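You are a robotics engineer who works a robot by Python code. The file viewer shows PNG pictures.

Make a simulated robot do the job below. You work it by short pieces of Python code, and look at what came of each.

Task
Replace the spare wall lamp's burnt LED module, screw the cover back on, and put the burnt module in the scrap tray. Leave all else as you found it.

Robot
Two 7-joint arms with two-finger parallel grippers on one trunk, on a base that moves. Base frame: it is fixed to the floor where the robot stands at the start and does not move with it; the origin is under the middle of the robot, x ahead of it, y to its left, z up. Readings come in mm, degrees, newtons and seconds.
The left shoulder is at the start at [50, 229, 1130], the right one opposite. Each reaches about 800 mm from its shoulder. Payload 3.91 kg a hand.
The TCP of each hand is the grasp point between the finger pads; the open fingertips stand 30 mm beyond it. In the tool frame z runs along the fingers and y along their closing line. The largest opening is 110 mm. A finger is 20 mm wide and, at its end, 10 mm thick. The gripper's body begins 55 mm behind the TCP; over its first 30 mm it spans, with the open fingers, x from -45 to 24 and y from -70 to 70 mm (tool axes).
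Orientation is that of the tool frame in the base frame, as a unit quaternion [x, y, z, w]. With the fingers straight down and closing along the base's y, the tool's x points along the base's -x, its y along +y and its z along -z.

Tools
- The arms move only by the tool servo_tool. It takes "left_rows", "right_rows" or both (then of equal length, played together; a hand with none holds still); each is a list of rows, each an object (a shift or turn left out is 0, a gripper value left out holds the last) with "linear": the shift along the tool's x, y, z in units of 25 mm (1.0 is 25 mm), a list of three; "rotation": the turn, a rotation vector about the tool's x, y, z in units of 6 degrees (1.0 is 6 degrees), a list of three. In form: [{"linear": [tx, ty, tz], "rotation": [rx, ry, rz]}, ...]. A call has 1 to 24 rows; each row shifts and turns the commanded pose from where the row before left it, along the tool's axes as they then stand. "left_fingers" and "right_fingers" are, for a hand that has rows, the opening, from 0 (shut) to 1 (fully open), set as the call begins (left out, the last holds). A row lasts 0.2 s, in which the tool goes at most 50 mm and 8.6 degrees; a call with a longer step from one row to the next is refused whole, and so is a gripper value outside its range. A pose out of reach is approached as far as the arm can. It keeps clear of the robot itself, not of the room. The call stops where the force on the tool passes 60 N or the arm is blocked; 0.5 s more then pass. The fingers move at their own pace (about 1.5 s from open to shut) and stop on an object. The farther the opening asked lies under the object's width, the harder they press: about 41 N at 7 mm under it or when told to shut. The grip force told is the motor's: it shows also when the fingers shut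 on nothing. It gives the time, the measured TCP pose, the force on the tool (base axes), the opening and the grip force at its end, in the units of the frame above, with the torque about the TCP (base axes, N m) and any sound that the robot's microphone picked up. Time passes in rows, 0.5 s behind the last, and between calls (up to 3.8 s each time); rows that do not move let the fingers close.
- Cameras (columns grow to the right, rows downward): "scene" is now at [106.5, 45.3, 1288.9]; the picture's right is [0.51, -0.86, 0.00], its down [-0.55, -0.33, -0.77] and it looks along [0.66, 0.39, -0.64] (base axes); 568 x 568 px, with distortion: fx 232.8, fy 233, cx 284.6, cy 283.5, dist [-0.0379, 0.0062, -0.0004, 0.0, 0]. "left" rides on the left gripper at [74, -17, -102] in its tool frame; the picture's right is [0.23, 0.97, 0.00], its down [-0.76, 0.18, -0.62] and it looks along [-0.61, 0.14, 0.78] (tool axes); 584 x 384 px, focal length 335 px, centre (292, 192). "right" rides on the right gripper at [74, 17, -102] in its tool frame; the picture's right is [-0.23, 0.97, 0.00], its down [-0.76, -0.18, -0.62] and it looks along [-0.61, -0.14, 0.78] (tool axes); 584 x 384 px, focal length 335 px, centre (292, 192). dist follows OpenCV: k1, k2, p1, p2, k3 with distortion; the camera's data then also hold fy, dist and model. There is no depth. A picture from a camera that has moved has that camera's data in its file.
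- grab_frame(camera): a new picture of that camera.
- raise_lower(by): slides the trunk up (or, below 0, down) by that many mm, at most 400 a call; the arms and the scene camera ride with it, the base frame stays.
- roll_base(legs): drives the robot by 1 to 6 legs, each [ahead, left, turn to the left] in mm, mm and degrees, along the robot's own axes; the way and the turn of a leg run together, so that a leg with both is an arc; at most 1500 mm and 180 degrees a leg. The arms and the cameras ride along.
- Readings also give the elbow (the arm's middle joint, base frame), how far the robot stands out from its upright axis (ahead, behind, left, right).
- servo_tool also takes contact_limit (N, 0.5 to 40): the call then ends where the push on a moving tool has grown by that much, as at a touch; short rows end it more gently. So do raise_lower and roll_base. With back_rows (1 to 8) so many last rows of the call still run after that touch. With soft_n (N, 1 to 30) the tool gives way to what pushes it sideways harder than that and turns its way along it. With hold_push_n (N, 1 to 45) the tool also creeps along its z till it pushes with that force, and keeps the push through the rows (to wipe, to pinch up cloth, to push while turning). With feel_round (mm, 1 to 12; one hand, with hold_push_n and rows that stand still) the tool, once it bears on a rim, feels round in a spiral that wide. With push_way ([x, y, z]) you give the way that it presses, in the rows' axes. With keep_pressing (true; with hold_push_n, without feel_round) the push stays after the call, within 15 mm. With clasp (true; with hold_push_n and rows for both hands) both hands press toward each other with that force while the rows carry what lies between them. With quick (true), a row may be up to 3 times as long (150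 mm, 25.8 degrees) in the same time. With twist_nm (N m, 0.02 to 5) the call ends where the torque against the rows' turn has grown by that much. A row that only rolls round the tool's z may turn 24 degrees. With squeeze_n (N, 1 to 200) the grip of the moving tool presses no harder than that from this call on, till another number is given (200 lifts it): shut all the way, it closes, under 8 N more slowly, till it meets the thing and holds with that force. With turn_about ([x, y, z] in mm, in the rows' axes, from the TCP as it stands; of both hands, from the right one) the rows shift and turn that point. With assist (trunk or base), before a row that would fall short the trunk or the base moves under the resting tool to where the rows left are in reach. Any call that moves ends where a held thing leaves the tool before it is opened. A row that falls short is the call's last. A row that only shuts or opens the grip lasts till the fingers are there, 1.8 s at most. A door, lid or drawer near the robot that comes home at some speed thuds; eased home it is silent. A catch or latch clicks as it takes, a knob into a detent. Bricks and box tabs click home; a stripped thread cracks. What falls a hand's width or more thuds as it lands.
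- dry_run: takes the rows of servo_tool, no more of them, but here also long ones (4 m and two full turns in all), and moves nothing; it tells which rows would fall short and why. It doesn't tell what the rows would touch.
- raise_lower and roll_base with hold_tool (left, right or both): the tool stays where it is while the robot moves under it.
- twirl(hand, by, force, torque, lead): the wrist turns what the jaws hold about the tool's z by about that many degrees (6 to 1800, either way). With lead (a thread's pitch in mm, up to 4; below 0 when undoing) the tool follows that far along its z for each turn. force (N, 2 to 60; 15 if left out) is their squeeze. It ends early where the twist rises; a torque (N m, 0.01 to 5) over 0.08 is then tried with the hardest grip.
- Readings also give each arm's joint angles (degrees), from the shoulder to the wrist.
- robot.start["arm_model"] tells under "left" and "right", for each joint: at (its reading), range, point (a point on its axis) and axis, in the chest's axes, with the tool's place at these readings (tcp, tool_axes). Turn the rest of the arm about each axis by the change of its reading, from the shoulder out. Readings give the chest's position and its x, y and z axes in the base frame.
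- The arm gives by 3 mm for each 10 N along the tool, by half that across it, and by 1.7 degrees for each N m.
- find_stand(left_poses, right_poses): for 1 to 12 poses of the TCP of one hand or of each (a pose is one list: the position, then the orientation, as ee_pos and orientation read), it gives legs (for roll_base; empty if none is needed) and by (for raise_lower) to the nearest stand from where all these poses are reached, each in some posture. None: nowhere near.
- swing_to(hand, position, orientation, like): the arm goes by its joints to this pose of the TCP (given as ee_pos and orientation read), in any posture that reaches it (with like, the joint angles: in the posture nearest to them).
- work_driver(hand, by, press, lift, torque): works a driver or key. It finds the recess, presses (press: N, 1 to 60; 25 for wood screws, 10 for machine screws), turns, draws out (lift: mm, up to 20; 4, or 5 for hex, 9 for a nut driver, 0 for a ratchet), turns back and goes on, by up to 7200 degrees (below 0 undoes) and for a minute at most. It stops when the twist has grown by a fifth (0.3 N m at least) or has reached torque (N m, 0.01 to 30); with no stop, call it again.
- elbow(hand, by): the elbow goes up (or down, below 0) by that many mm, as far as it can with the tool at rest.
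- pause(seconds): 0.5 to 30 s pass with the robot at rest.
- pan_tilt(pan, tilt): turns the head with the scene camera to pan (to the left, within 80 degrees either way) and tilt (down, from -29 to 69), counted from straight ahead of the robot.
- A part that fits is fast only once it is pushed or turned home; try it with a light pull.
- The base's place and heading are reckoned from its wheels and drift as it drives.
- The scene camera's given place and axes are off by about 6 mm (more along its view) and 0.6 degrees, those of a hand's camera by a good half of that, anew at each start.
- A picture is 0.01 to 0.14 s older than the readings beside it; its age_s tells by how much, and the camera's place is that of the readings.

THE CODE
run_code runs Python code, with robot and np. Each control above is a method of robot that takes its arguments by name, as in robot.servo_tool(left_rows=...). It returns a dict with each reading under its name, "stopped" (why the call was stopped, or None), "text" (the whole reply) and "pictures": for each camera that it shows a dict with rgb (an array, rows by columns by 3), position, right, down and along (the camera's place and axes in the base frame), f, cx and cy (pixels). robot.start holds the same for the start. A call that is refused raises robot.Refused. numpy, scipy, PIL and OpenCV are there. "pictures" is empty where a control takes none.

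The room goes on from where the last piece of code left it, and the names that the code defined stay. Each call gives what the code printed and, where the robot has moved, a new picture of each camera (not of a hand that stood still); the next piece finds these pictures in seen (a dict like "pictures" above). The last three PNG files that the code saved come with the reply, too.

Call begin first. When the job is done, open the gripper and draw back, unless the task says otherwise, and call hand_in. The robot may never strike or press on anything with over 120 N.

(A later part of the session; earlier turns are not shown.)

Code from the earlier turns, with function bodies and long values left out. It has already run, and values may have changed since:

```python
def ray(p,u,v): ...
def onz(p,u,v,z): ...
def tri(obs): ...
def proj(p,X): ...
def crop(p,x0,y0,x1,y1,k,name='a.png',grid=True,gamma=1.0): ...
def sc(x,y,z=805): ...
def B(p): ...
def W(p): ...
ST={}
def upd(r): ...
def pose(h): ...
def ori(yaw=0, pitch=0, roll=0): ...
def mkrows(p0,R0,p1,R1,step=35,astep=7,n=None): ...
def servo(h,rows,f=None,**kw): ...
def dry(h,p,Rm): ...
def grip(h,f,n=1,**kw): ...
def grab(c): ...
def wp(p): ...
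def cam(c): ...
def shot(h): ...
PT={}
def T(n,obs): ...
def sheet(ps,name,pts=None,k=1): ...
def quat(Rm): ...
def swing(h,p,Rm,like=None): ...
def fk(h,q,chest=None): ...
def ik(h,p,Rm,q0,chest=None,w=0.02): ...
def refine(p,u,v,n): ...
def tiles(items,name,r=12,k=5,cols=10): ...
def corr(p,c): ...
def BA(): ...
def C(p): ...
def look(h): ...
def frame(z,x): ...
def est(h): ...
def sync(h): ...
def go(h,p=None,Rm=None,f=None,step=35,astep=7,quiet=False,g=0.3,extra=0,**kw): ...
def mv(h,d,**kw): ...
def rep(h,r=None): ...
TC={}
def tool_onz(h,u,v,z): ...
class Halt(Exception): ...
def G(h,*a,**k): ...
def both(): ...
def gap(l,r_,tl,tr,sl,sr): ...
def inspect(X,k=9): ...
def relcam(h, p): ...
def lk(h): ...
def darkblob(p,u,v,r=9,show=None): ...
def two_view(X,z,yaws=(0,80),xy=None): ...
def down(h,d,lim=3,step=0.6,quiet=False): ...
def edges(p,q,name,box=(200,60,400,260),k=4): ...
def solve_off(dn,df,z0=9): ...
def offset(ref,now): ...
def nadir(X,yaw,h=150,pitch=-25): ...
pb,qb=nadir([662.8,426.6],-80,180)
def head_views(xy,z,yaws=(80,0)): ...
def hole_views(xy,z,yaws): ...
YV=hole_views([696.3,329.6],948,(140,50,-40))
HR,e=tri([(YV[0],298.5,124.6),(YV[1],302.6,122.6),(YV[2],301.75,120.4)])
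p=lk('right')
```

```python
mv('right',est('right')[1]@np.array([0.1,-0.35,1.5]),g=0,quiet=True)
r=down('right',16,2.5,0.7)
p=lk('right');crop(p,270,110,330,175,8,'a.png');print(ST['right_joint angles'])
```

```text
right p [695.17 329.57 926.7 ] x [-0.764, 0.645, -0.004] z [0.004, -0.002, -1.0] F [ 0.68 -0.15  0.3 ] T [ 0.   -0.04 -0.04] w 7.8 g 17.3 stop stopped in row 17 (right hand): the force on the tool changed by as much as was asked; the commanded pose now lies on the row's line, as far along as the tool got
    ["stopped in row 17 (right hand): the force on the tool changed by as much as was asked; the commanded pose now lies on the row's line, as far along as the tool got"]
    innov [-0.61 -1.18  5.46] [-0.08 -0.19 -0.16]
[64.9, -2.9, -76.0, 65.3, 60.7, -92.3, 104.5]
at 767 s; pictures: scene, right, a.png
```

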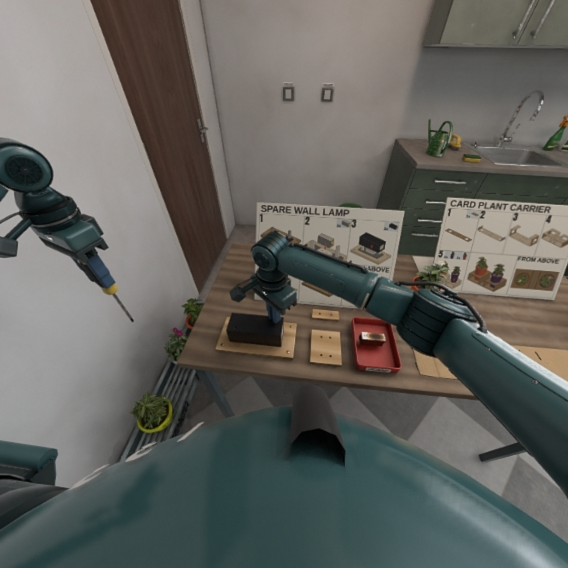

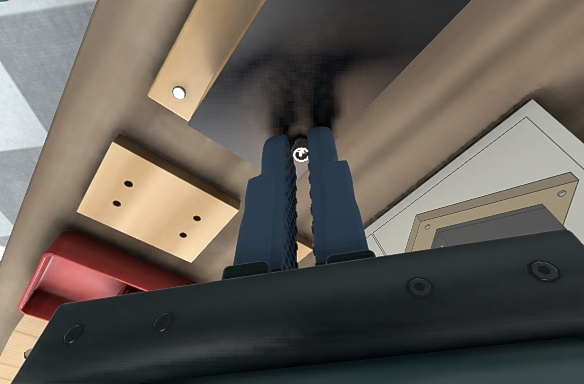

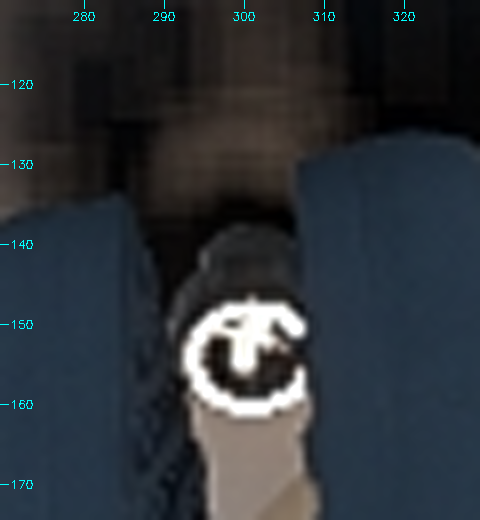

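```python
def roll(h,deg,per=12,**kw):
    n=int(np.ceil(abs(deg)/per));rows=[{'rotation':[0,0,deg/n/6]}]*n
    r=servo(h,rows,**kw);rep(h,r);sync(h);return r
r=servo('right',[{'linear':[0,0,0]}]*5,hold_push_n=3);rep('right',r);sync('right')
r=roll('right',-250,hold_push_n=3,twist_nm=0.15);print(ST['right_joint angles'])
p=lk('right');crop(p,270,110,330,175,8,'a.png')
r=roll('right',288,hold_push_n=4,twist_nm=0.15);print(ST['right_joint angles'])
p=lk('right');crop(p,270,110,330,175,8,'b.png')
```

```text
right p [695.15 329.48 926.7 ] x [-0.764, 0.645, -0.006] z [0.005, -0.003, -1.0] F [ 2.78 -1.32  2.2 ] T [-0.01 -0.08  0.01] w 7.8 g 18.0 stop None
right p [694.43 329.94 928.  ] x [0.867, 0.498, -0.001] z [0.0, -0.002, -1.0] F [ 1.22 -1.9   1.1 ] T [-0.02 -0.07 -0.02] w 7.8 g 17.6 stop None
[74.0, -1.8, -90.3, 65.2, 75.3, -83.7, -142.1]
right p [696.57 328.96 925.9 ] x [-0.211, 0.977, -0.006] z [0.007, -0.004, -1.0] F [ 1.86 -4.6   5.4 ] T [-0.14 -0.03  0.02] w 7.7 g 17.7 stop None
[50.2, -10.1, -51.5, 65.2, 32.8, -104.5, 130.5]
at 779 s; pictures: scene, right, a.png, b.png
```

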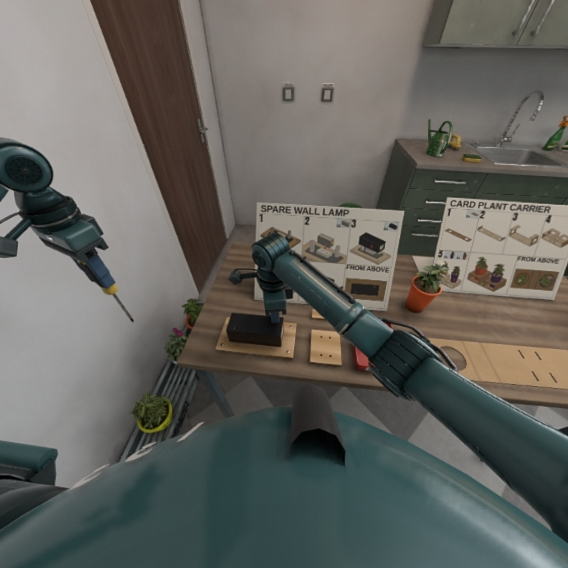

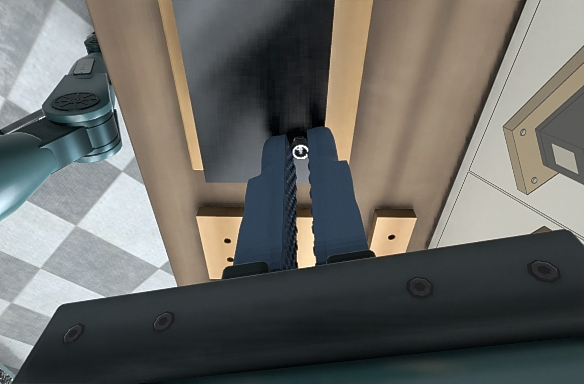

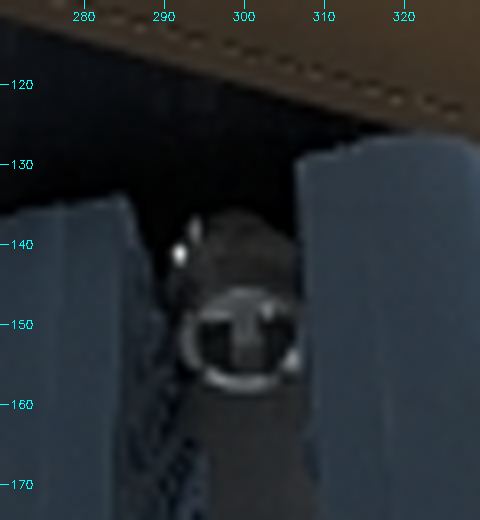

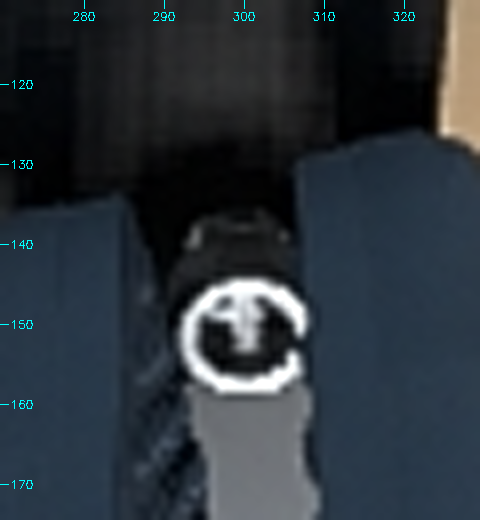

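```python
r=upd(robot.pause(seconds=0.6));rep('right')
r=go('right',est('right')[0]+[0.2,-0.6,1.0],step=0.4,g=0,extra=4)
r=go('right',est('right')[0]+[0,0,1.2],step=0.3,g=0,extra=4)
p=lk('right');crop(p,270,110,330,175,8,'b.png')
```

```text
right p [696.47 328.98 925.9 ] x [-0.211, 0.977, -0.006] z [0.007, -0.004, -1.0] F [ 3.34 -5.33  5.  ] T [-0.14 -0.06  0.01] w 7.7 g 18.2 stop None
right p [696.49 329.08 926.  ] x [-0.207, 0.978, -0.005] z [0.004, -0.004, -1.0] F [ 2.99 -1.78  2.9 ] T [-0.06 -0.12  0.  ] w 7.7 g 17.8 stop None
    innov [-0.28  0.72 -0.9 ] [ 0.    0.16 -0.26]
right p [696.59 329.06 926.  ] x [-0.207, 0.978, -0.005] z [0.004, -0.004, -1.0] F [ 2.35 -2.36  1.  ] T [-0.08 -0.09  0.07] w 7.7 g 17.8 stop None
    innov [-0.18  0.7  -2.1 ] [ 0.    0.16 -0.26]
at 783 s; pictures: scene, b.png
```

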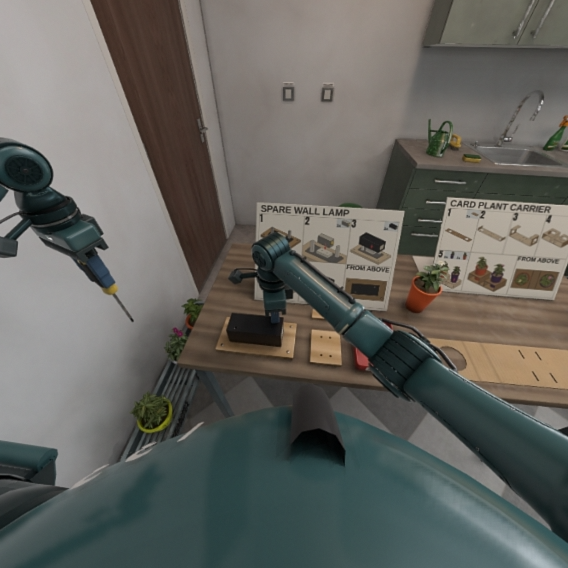

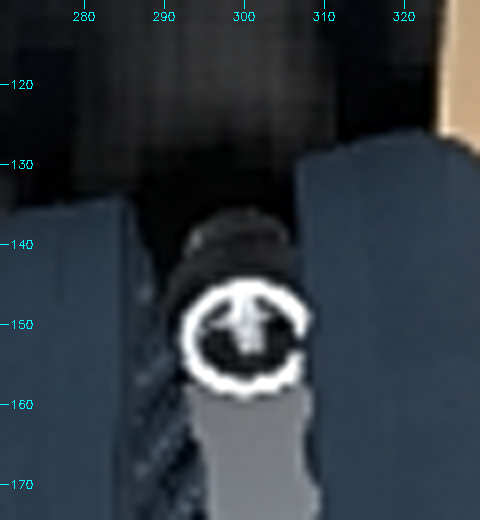

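```python
r=go('right',est('right')[0]+[0.3,-0.3,1.6],step=0.3,g=0,extra=4)
p=lk('right');crop(p,270,110,330,175,8,'b.png')
```

```text
right p [696.59 329.06 926.  ] x [-0.209, 0.978, -0.002] z [0.001, -0.001, -1.0] F [ 2.97 -0.44 -5.7 ] T [-0.03 -0.09  0.03] w 7.8 g 18.1 stop None
    innov [-0.48  1.   -3.7 ] [ 0.16  0.32 -0.16]
at 785 s; pictures: scene, b.png
```

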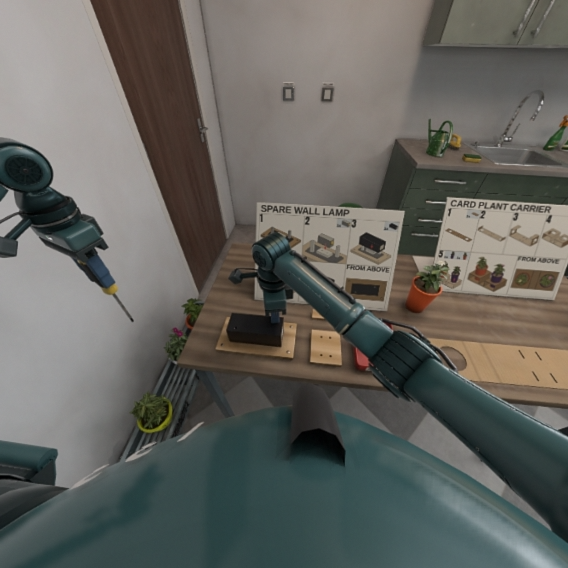

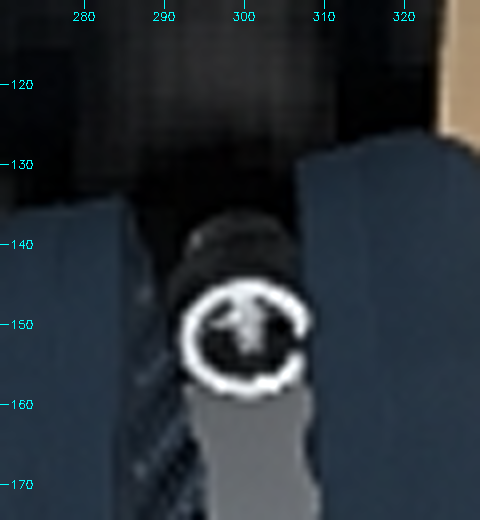

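```python
r=go('right',est('right')[0]+[0,0,-1.4],step=0.4,g=0,extra=2)
grip('right',0.15);sync('right')
r=upd(robot.elbow(hand='right',by=60));sync('right');rep('right')
G('right',[696.4,329.4,925.2],ori(60,0),astep=8,g=0.3,extra=2)
p=lk('right');crop(p,270,120,330,180,8,'a.png');print(ST['right_joint angles'])
```

```text
right p [696.57 328.96 926.  ] x [-0.209, 0.978, -0.002] z [0.004, -0.001, -1.0] F [ 2.27 -0.39 -1.8 ] T [-0.03 -0.05  0.  ] w 7.8 g 18.1 stop None
    innov [-0.5  0.9 -2.3] [ 0.16  0.16 -0.16]
right p [696.65 329.35 926.1 ] x [-0.209, 0.978, -0.002] z [0.001, -0.001, -1.0] F [0.6  0.89 0.4 ] T [ 0.04 -0.02 -0.04] w 16.2 g 0.2 stop None
right p [696.28 329.53 926.3 ] x [-0.209, 0.978, -0.003] z [0.003, -0.003, -1.0] F [-0.18  1.06 -0.3 ] T [ 0.03  0.03 -0.03] w 16.2 g 0.1 stop None
right p [695.73 328.43 925.7 ] x [-0.502, -0.865, -0.006] z [0.002, 0.005, -1.0] F [ 0.75  0.14 -0.3 ] T [ 0.    0.01 -0.01] w 16.2 g 0.0 stop None
    innov [-0.67 -0.97  0.5 ] [ 0.3  -0.12 -0.12]
[72.1, -1.4, -87.9, 65.6, 72.8, -84.6, 7.5]
at 793 s; pictures: scene, right, a.png
```

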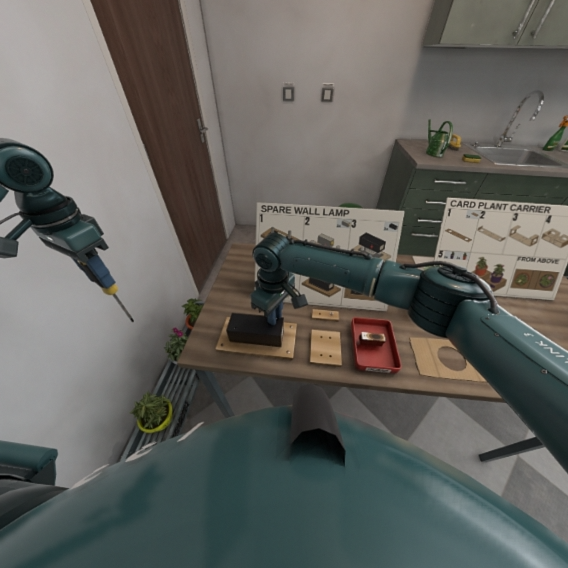

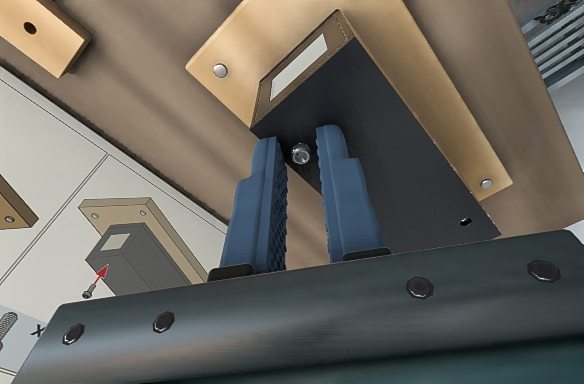

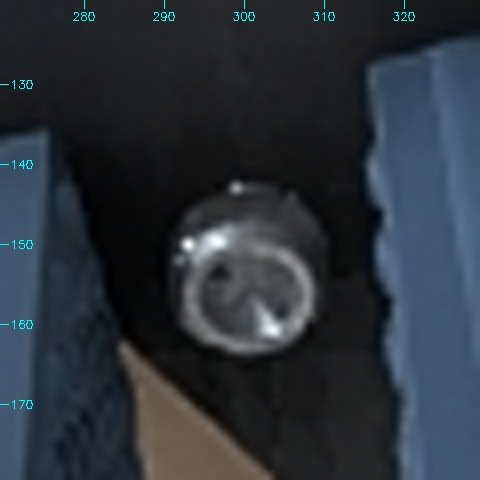

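```python
o=tool_onz('right',300.7,156.2,26.3);print(o)
mv('right',est('right')[1]@np.array([o[0]*.7,o[1]*.7,0]),g=0,quiet=True,extra=2)
p=lk('right');crop(p,270,120,330,180,8,'a.png')
r=upd(robot.twirl(hand='right',by=720,force=12,lead=0.8));rep('right',r);print(ST['time'],ST['right_joint angles']);sync('right')
p=lk('right');crop(p,270,120,330,180,8,'b.png')
```

```text
[-1.73  0.06 26.3 ]
right p [697.   329.99 922.3 ] x [-0.504, -0.864, -0.008] z [0.007, 0.005, -1.0] F [ 0.44  0.62 -0.9 ] T [ 0.03 -0.01 -0.02] w 15.0 g 0.1 stop None
    ['fingers rolled: 720.0', 'strokes: 6']
838.4 [66.0, -2.5, -78.6, 65.0, 62.9, -90.1, 5.1]
at 838 s; pictures: scene, a.png, b.png
```

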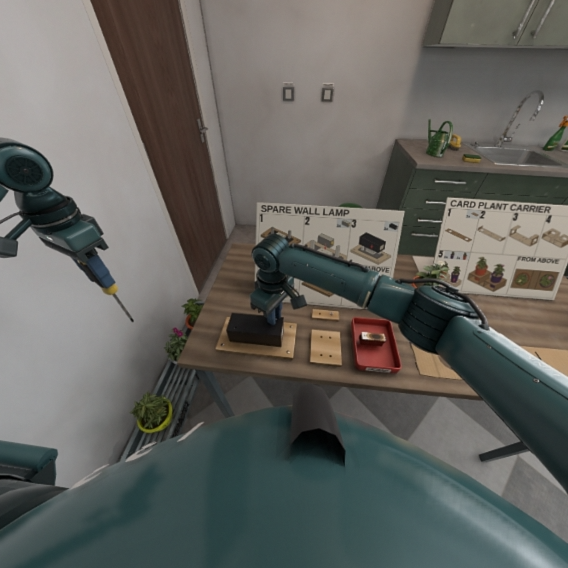

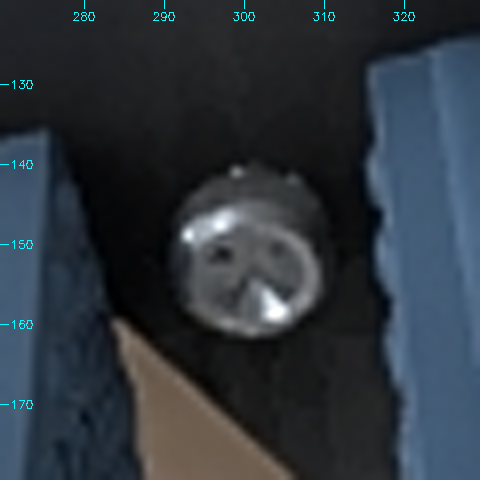

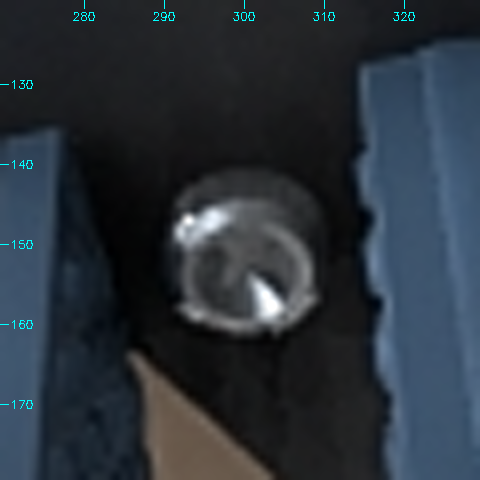

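```python
G('right',est('right')[0]+[0,0,35],ori(60,0),step=6,quiet=True)
G('right',[775,168.5,950],ori(60,0),quiet=True,f=0.2)
YV=head_views([775,168.3],873,yaws=(0,90))
```

```text
at 847 s; pictures: scene, right, a.png
```

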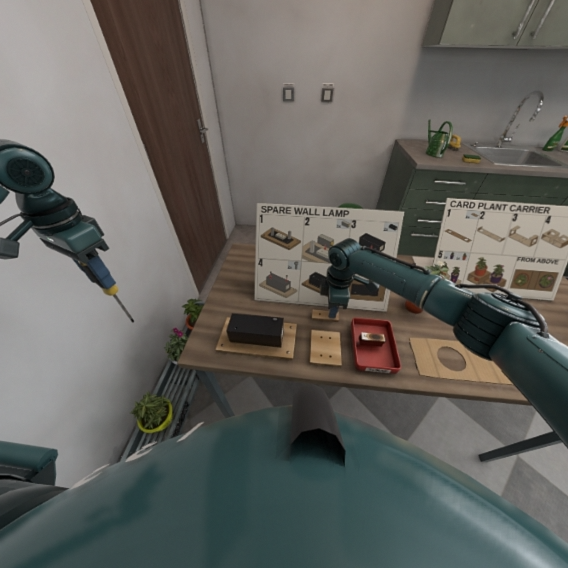

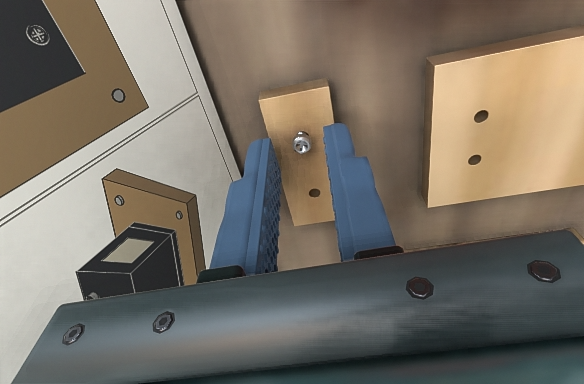

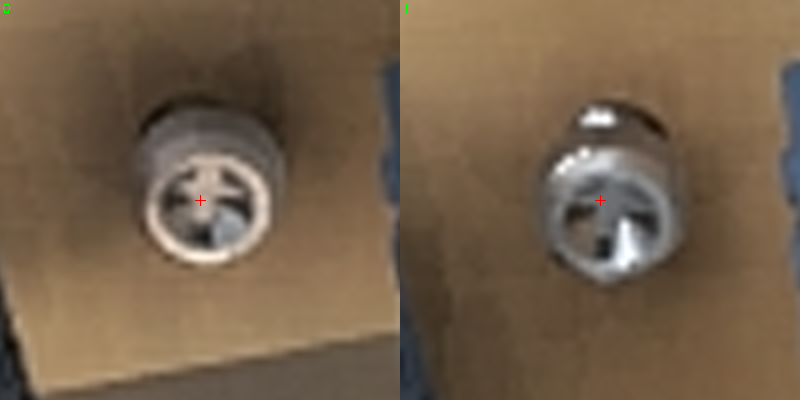

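```python
X,e=tri([(YV[0],301,144),(YV[1],301.4,145.9)]);print(X,e)
G('right',[X[0]-0.4,X[1]-0.2,X[2]+25.3],ori(110,0),step=1.5,g=0.1,contact_limit=3,extra=2,f=0.17)
p=lk('right');crop(p,270,120,330,180,8,'a.png')
```

```text
[774.6  169.1  839.61] [0.2, 0.2]
right p [773.96 168.49 864.3 ] x [0.346, -0.938, 0.002] z [0.002, -0.001, -1.0] F [-0.09 -0.39 -0.7 ] T [ 0.   -0.03  0.  ] w 18.7 g 0.0 stop None
    innov [-0.24 -0.4  -0.61] [-0.08 -0.09  0.21]
at 849 s; pictures: scene, right, a.png
```

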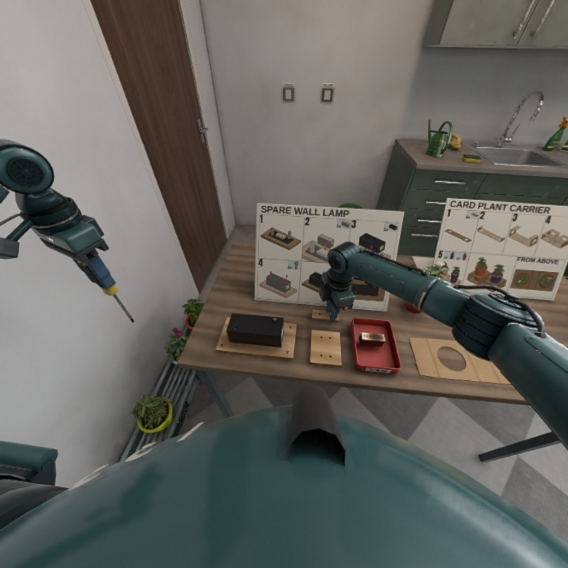

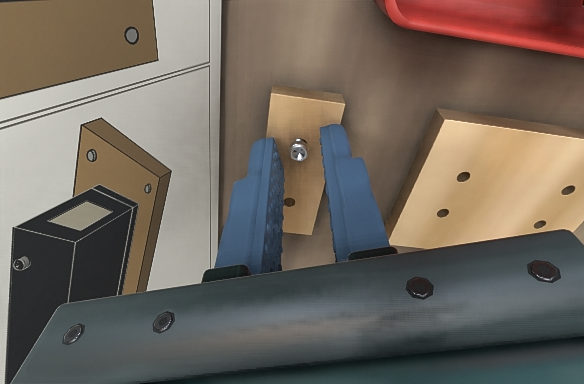

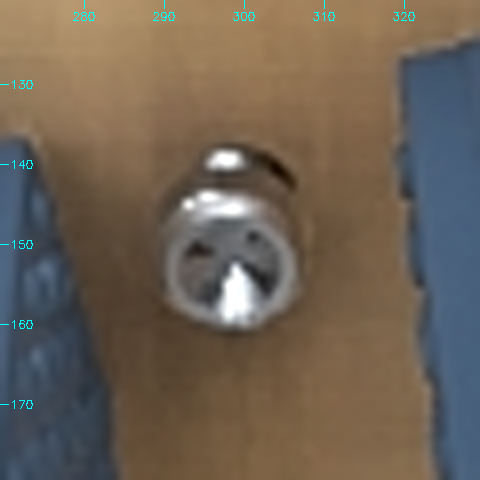

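```python
mv('right',[0,0,-0.5],g=0,quiet=True)
grip('right',0,squeeze_n=15)
G('right',est('right')[0]+[0,0,22],step=2,contact_limit=5)
p=lk('right');crop(p,270,110,330,170,8,'c.png')
G('right',[765,185,962],ori(90,0),quiet=True)
G('right',[662.8,426.5,962],ori(90,0),quiet=True)
YV=hole_views([662.8,426.5],948,(-30,55,140));print(ST['right_joint angles'])
```

```text
right p [774.21 168.23 864.4 ] x [0.346, -0.938, 0.002] z [0.002, -0.001, -1.0] F [0.02 0.1  0.3 ] T [ 0.02  0.01 -0.01] w 8.4 g 17.0 stop None
right p [773.49 169.62 886.5 ] x [0.346, -0.938, 0.002] z [0.002, -0.001, -1.0] F [-1.25 -0.55 -0.1 ] T [0.05 0.01 0.01] w 8.4 g 17.6 stop None
    innov [-0.69  0.76  0.15] [-0.07 -0.08  0.19]
[661.79 426.2  949.2 ]
[663.16 427.34 947.9 ]
[661.69 427.66 948.3 ]
[72.5, -19.1, -85.2, 51.3, 70.5, -87.7, -69.9]
at 865 s; pictures: scene, right, c.png, a.png
```

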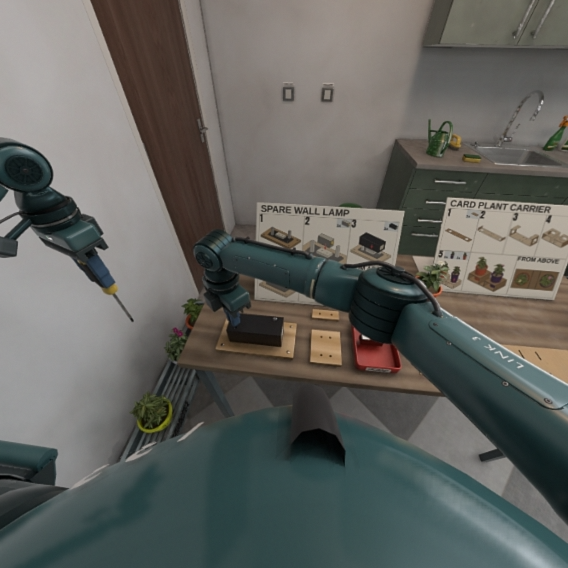

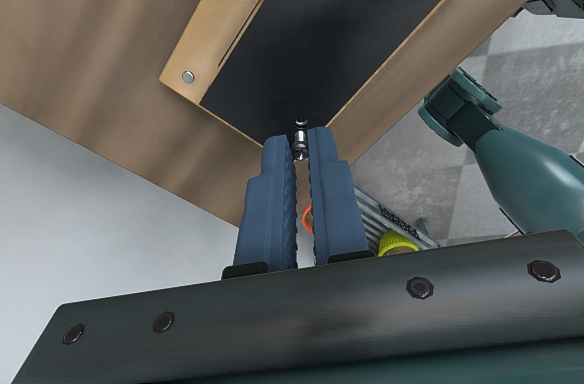

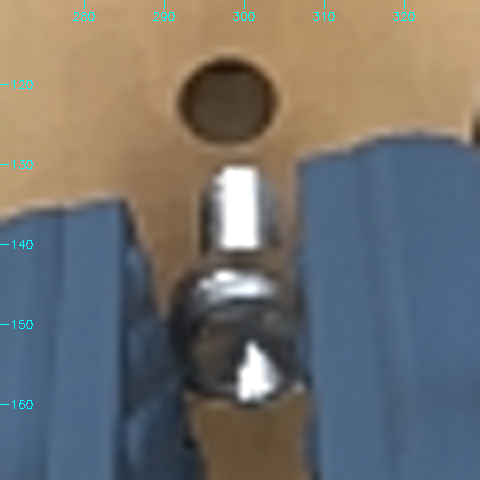

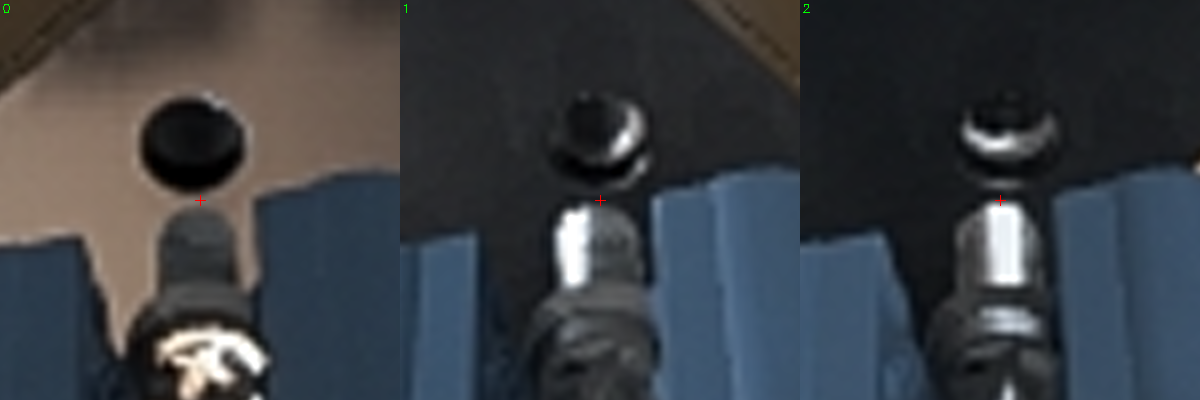

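```python
HL,e=tri([(YV[0],299.1,122.9),(YV[1],300.4,122.9),(YV[2],301,122.5)]);print(HL,e)
dpost=onz(pb,qb[0]+1.3,qb[1]-0.8,892)-onz(pb,*qb,892);print(dpost)
G('right',[HL[0]+dpost[0]*.7,HL[1]+dpost[1]*.7,HL[2]+47],ori(140,0),step=2,g=0.1,extra=2)
p=lk('right');crop(p,270,105,330,170,8,'a.png');print(proj(p,HL))
```

```text
[662.2  426.48 892.8 ] [0.5, 0.6, 0.8]
[0.65 0.37 0.  ]
right p [662.75 426.4  938.6 ] x [0.765, -0.644, 0.001] z [0.003, 0.001, -1.0] F [-0.53 -1.01  0.2 ] T [0.02 0.02 0.  ] w 8.4 g 17.5 stop None
    innov [ 0.09 -0.34 -1.2 ] [ 0.05 -0.15 -0.07]
[300.05 131.26]
at 866 s; pictures: scene, right, a.png
```

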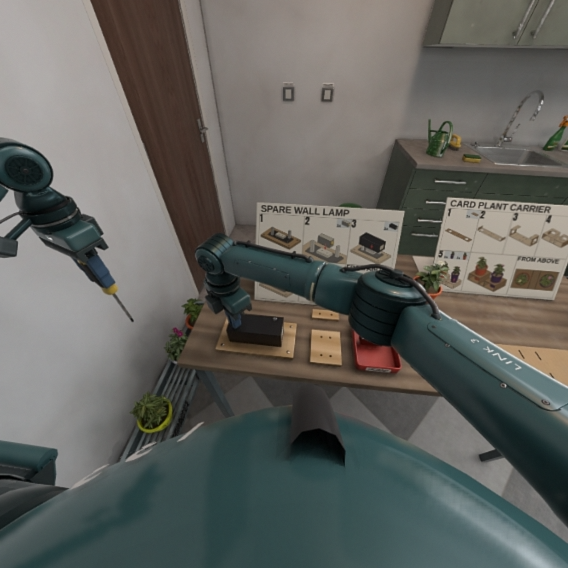

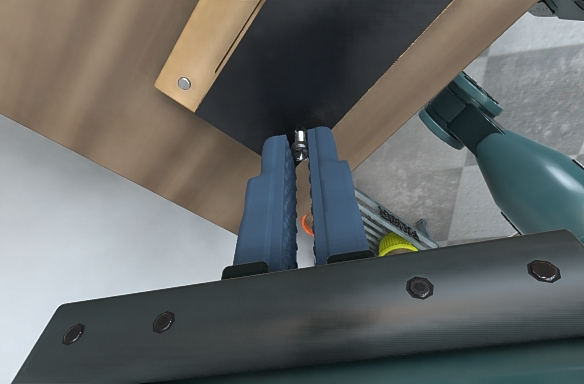

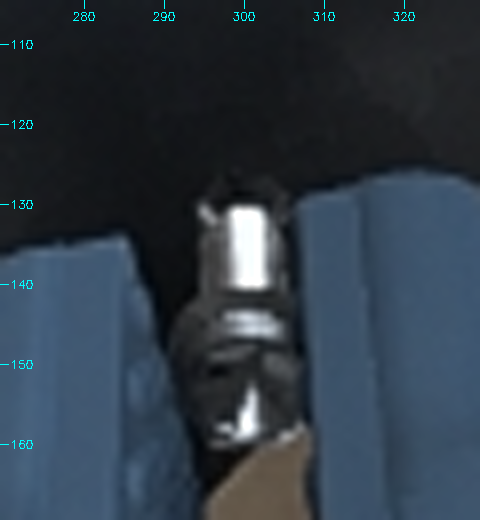

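```python
r=down('right',17,2.5,0.72)
p=lk('right');crop(p,270,110,330,175,8,'a.png')
if 923<pose('right')[0][2]<929:
    r=servo('right',[{'linear':[0,0,0]}]*5,hold_push_n=3);rep('right',r);sync('right')
    r=roll('right',-70,hold_push_n=3,twist_nm=0.15);print(ST['right_joint angles'])
    r=roll('right',264,hold_push_n=4,twist_nm=0.15);print(ST['right_joint angles'])
    p=lk('right');crop(p,270,110,330,175,8,'b.png')
```

```text
right p [661.56 427.07 932.2 ] x [0.765, -0.644, 0.001] z [0.003, 0.001, -1.0] F [-0.65 -0.17  0.5 ] T [-0.01  0.    0.01] w 8.4 g 16.7 stop stopped in row 16 (right hand): the force on the tool changed by as much as was asked; the commanded pose now lies on the row's line, as far along as the tool got
    ["stopped in row 16 (right hand): the force on the tool changed by as much as was asked; the commanded pose now lies on the row's line, as far along as the tool got"]
    innov [-1.1   0.36  9.52] [ 0.05 -0.14 -0.06]
at 870 s; pictures: scene, right, a.png
```

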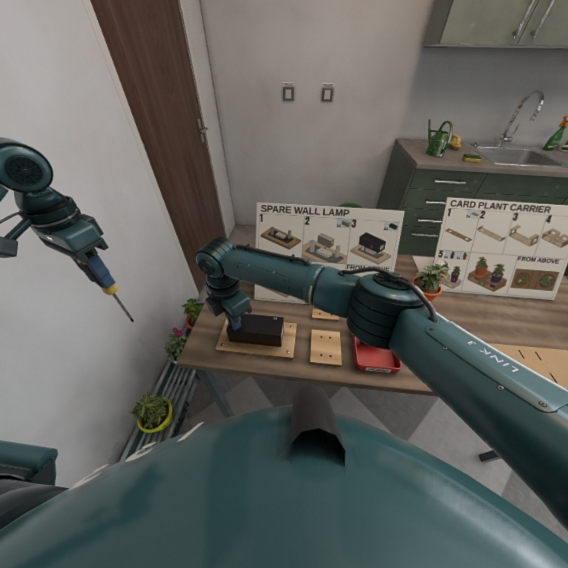

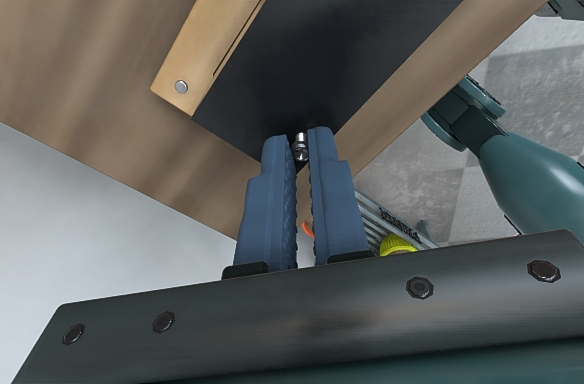

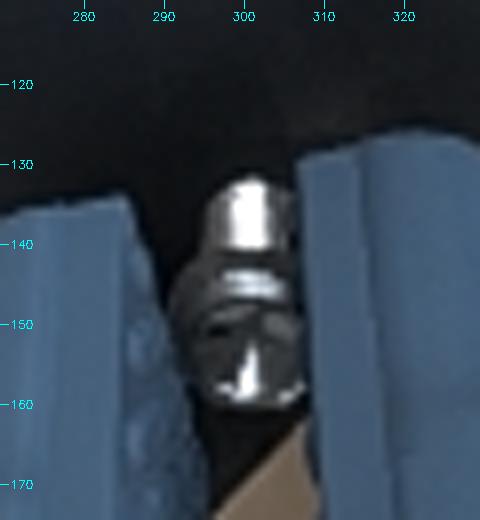

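```python
base=est('right')[0].copy();print(base)
for d in [(0.7,0),(0.7,-0.7),(0.7,0.7),(0,-0.7)]:
    G('right',[base[0]+d[0],base[1]+d[1],933.6],quiet=True,g=0,extra=1)
    r=down('right',10,2.0,0.5,quiet=True)
    if pose('right')[0][2]<929.3: break
p=lk('right');crop(p,270,110,330,175,8,'a.png')
```

```text
[662.66 426.71 932.2 ]
right p [662.11 426.75 926.8 ] x [0.765, -0.644, 0.001] z [0.003, 0.001, -1.0] F [-0.68 -0.77  0.  ] T [-0.02  0.01  0.01] w 7.5 g 16.4 stop stopped in row 16 (right hand): the force on the tool changed by as much as was asked; the commanded pose now lies on the row's line, as far along as the tool got
    ["stopped in row 16 (right hand): the force on the tool changed by as much as was asked; the commanded pose now lies on the row's line, as far along as the tool got"]
    innov [-1.26  0.04  3.2 ] [ 0.05 -0.14 -0.06]
at 874 s; pictures: scene, right, a.png
```

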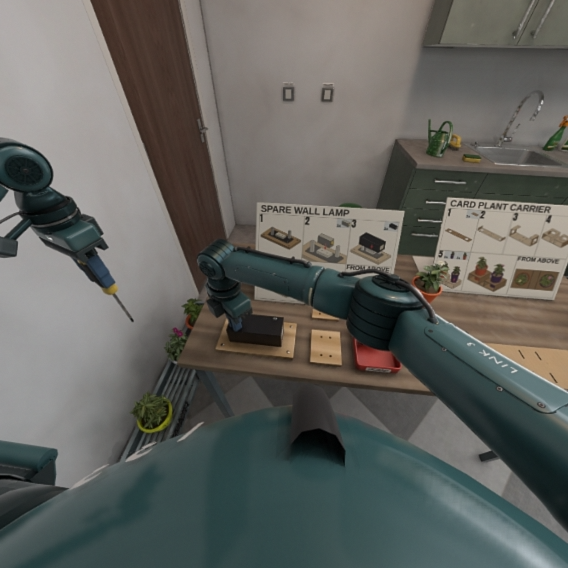

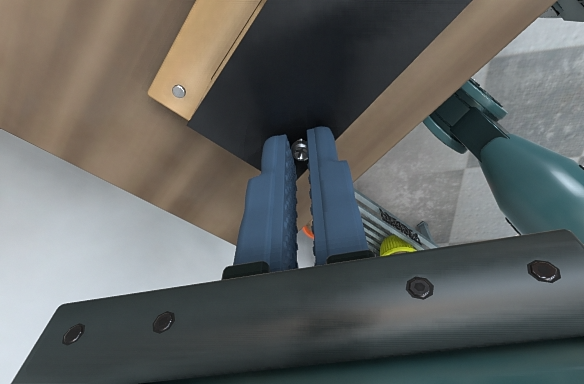

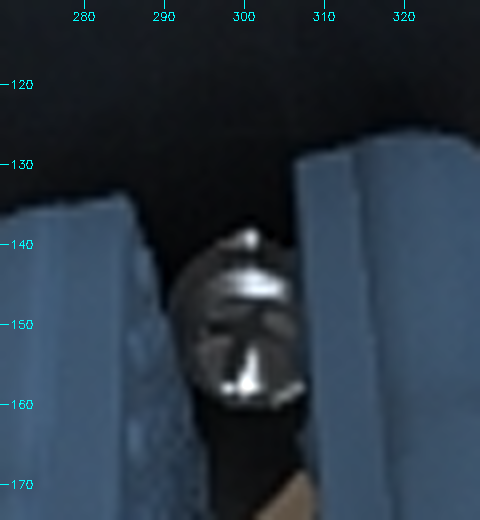

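```python
r=servo('right',[{'linear':[0,0,0]}]*5,hold_push_n=3);rep('right',r);sync('right')
r=roll('right',-70,hold_push_n=3,twist_nm=0.15);print(ST['right_joint angles'])
r=roll('right',264,hold_push_n=4,twist_nm=0.15);print(ST['right_joint angles'])
p=lk('right');crop(p,270,110,330,175,8,'a.png')
for i in range(5):
    r=go('right',est('right')[0]+[0,0,0.9],step=0.3,g=0,extra=3)
    if ST['right_force'][2]<-2.5: break
p=lk('right');crop(p,270,110,330,175,8,'b.png')
```

```text
right p [662.11 426.75 926.8 ] x [0.765, -0.644, 0.001] z [0.003, 0.001, -1.0] F [0.01 0.51 2.7 ] T [-0.   -0.02  0.01] w 7.5 g 16.3 stop None
right p [663.19 427.02 927.1 ] x [0.864, 0.504, 0.003] z [0.002, 0.002, -1.0] F [-0.91  0.51  2.9 ] T [-0.03 -0.01  0.  ] w 7.5 g 16.0 stop None
[71.7, -19.6, -88.5, 48.9, 71.9, -84.4, -141.0]
right p [662.53 426.35 926.7 ] x [-0.86, 0.511, 0.004] z [-0.004, -0.0, -1.0] F [-2.18 -0.14 -1.6 ] T [-0.01  0.03  0.01] w 7.5 g 15.8 stop stopped in row 22 (right hand): the arm was blocked (upper arm on the robot's body); the commanded pose is now the measured one
    ['the right upper arm leant on something, up to 37 N', 'hardest press of base, trunk or arm so far: 36 N', 'stops so far: 1', "stopped in row 22 (right hand): the arm was blocked (upper arm on the robot's body); the commanded pose is now the measured one"]
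[55.8, -23.8, -59.4, 48.9, 37.4, -97.4, 90.7]
right p [662.55 426.44 926.7 ] x [-0.861, 0.509, 0.004] z [-0.004, -0.0, -1.0] F [-0.73 -0.05 -3.7 ] T [-0.01 -0.02  0.  ] w 7.5 g 16.3 stop None
    ['the right upper arm leant on something, up to 30 N', 'hardest press of base, trunk or arm so far: 36 N', 'stops so far: 1']
    innov [ 0.02  0.1  -0.9 ] [0.   0.   0.11]
at 883 s; hardest press of base, trunk or arm so far: 36 N; pictures: scene, right, a.png, b.png
```

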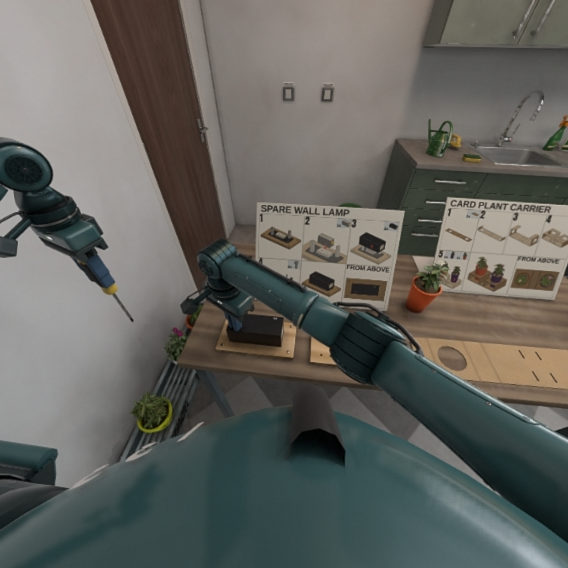

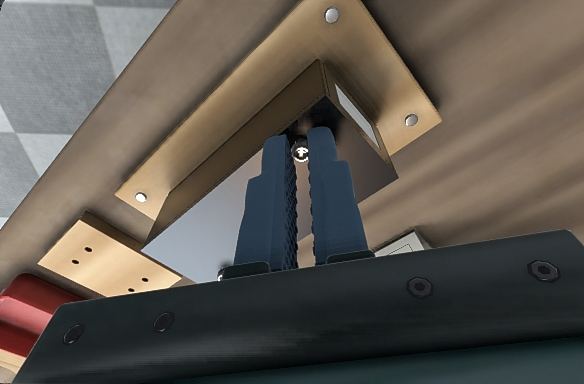

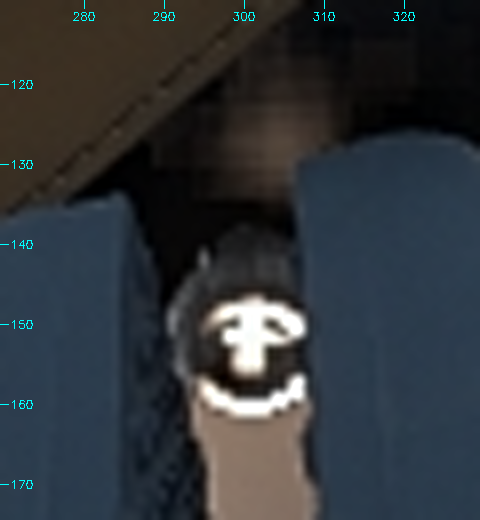

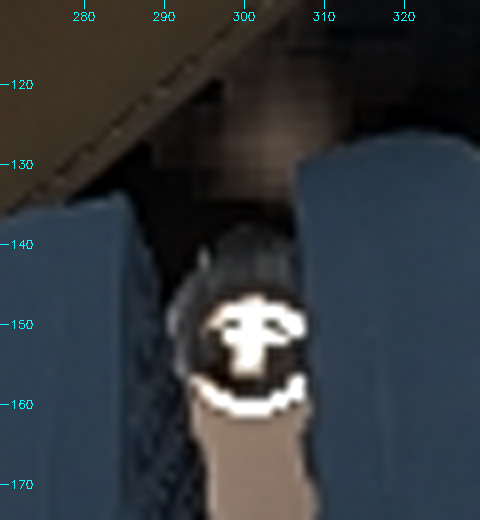

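```python
r=upd(robot.elbow(hand='right',by=50));sync('right');rep('right',r);print(ST['right_joint angles'])
grip('right',0.2);sync('right')
p=lk('right');crop(p,270,110,330,175,8,'a.png')
G('right',est('right')[0]+[0,0,25],step=8)
G('right',[680,335,975],ori(30,0));print(ST['right_joint angles'])
```

```text
right p [662.53 426.35 926.7 ] x [-0.861, 0.509, 0.004] z [-0.004, -0.0, -1.0] F [-0.42 -0.52 -1.9 ] T [-0.02 -0.01 -0.02] w 7.5 g 15.9 stop None
    ['hardest press of base, trunk or arm so far: 36 N', 'stops so far: 1']
[70.3, -19.6, -86.2, 48.9, 69.5, -85.6, 99.3]
right p [662.07 426.55 927.8 ] x [-0.861, 0.509, 0.004] z [-0.004, -0.0, -1.0] F [0.81 1.36 0.7 ] T [-0.   -0.01 -0.02] w 21.8 g 0.1 stop None
    ['hardest press of base, trunk or arm so far: 36 N', 'stops so far: 1']
right p [662.13 426.84 952.  ] x [-0.861, 0.509, 0.004] z [-0.004, -0.0, -1.0] F [ 0.54 -0.32  0.2 ] T [-0.01 -0.01 -0.02] w 21.8 g 0.0 stop None
    ['hardest press of base, trunk or arm so far: 36 N', 'stops so far: 1']
    innov [ 0.06  0.29 -0.8 ] [0. 0. 0.]
right p [680.27 333.54 972.5 ] x [-0.867, -0.498, -0.001] z [-0.001, 0.004, -1.0] F [-0.39  1.01 -0.9 ] T [ 0.01 -0.01  0.02] w 21.8 g 0.0 stop None
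    ['hardest press of base, trunk or arm so far: 36 N', 'stops so far: 1']
    innov [ 0.27 -1.46 -2.5 ] [ 0.23  0.04 -0.1 ]
[76.8, -0.1, -87.0, 72.2, 76.6, -88.5, 42.1]
at 888 s; hardest press of base, trunk or arm so far: 36 N; pictures: scene, right, a.png
```

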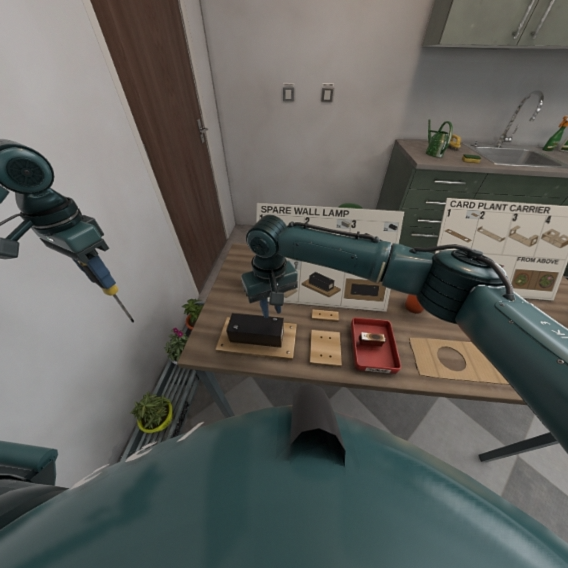

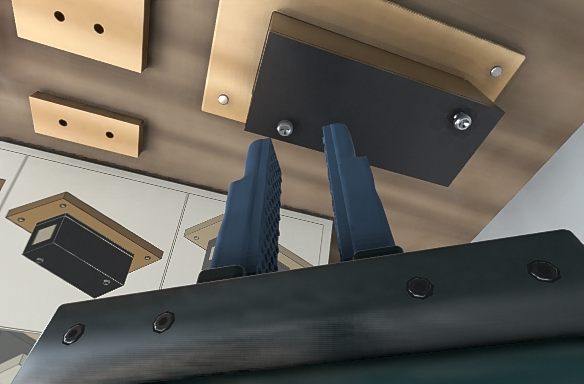

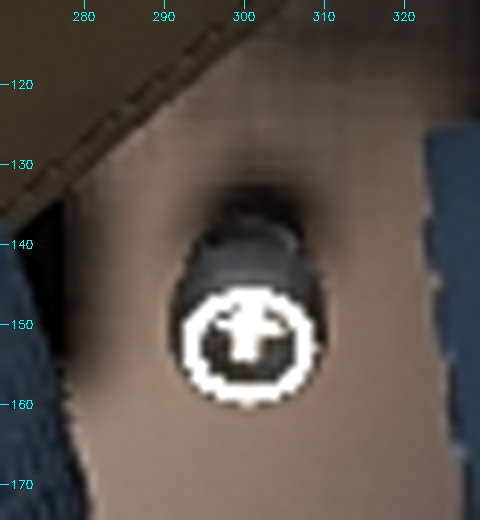

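```python
G('right',[680,300,985],ori(90,40),quiet=True,f=1.0)
G('right',[680,335,950],ori(90,40),quiet=True);print(ST['right_joint angles'])
G('left',[662.8,440,1110],ori(0,0),quiet=True)
G('left',[662.8,425.5,1072],ori(0,0),step=6,extra=2);print(ST['left_joint angles'])
l,r_=inspect(PT['sL']+[0,0,3])
```

```text
[63.5, 19.2, -80.5, 86.2, 84.7, -53.0, -31.6]
left p [ 661.93  425.46 1072.8 ] x [-1.0, 0.004, 0.0] z [-0.0, -0.002, -1.0] F [-0.2   0.04 -0.7 ] T [ 0.02 -0.    0.01] w 32.0 g 41.4 stop None
    ['hardest press of base, trunk or arm so far: 36 N', 'stops so far: 1']
    innov [-0.87 -0.04  0.8 ] [-0.11  0.01 -0.25]
[87.7, 42.4, -84.0, 105.9, 89.7, -94.7, 63.1]
at 896 s; hardest press of base, trunk or arm so far: 36 N; pictures: scene, right, left, a.png
```

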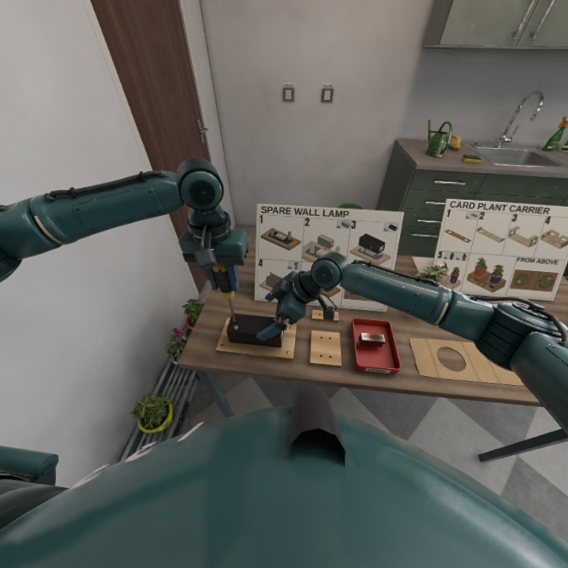

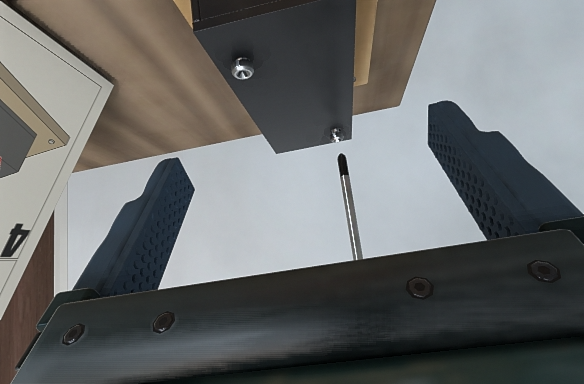

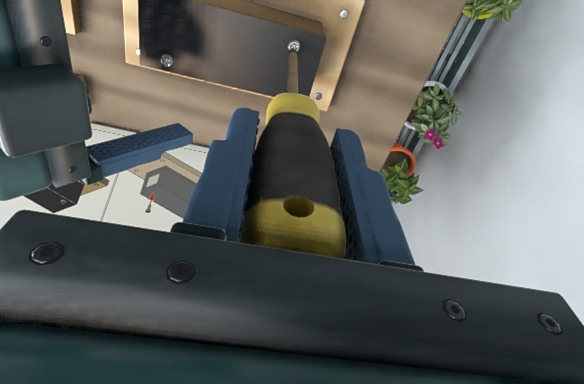

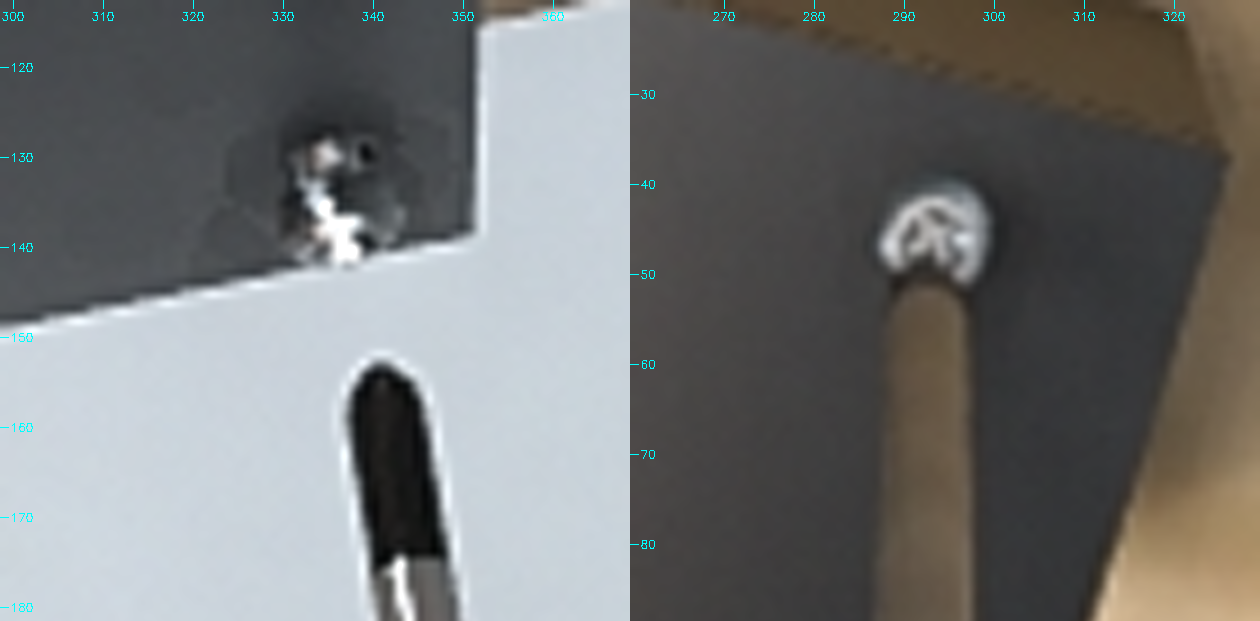

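```python
d=gap(l,r_,(293,49.5),(341,152.7),(293,46),(337,139.8))
mv('left',[-d[0],-d[1],5-d[2]],step=5,g=0.1,quiet=True)
def wd(by,**k):
    r=upd(robot.work_driver(hand='left',by=by,lift=4,**k));sync('left');rep('left',r);print(ST['time'],ST['left_joint angles'],W(ST['left_elbow']));return r
r=wd(1800,press=10)
l,r_=inspect(PT['sL']+[0,0,3])
```

```text
tip [661.91 425.38 909.98] [1.2, 1.2] screw [662.43 425.45 900.46] [0.7, 0.7] tip-screw [-0.52 -0.07  9.52]
tip in tool [ -0.02   0.25 162.82]
left p [ 661.42  426.39 1063.3 ] x [0.979, -0.203, -0.006] z [-0.005, 0.003, -1.0] F [-0.17  0.14 -0.7 ] T [0.01 0.02 0.02] w 32.0 g 41.2 stop None
    ['hardest press of base, trunk or arm so far: 36 N', 'stops so far: 1', 'turned: 868.0']
951.8 [77.9, 41.1, -72.9, 106.0, 83.8, -101.5, -128.8] [ 511.34  678.34 1196.8 ]
at 952 s; hardest press of base, trunk or arm so far: 36 N; pictures: scene, left, a.png
```

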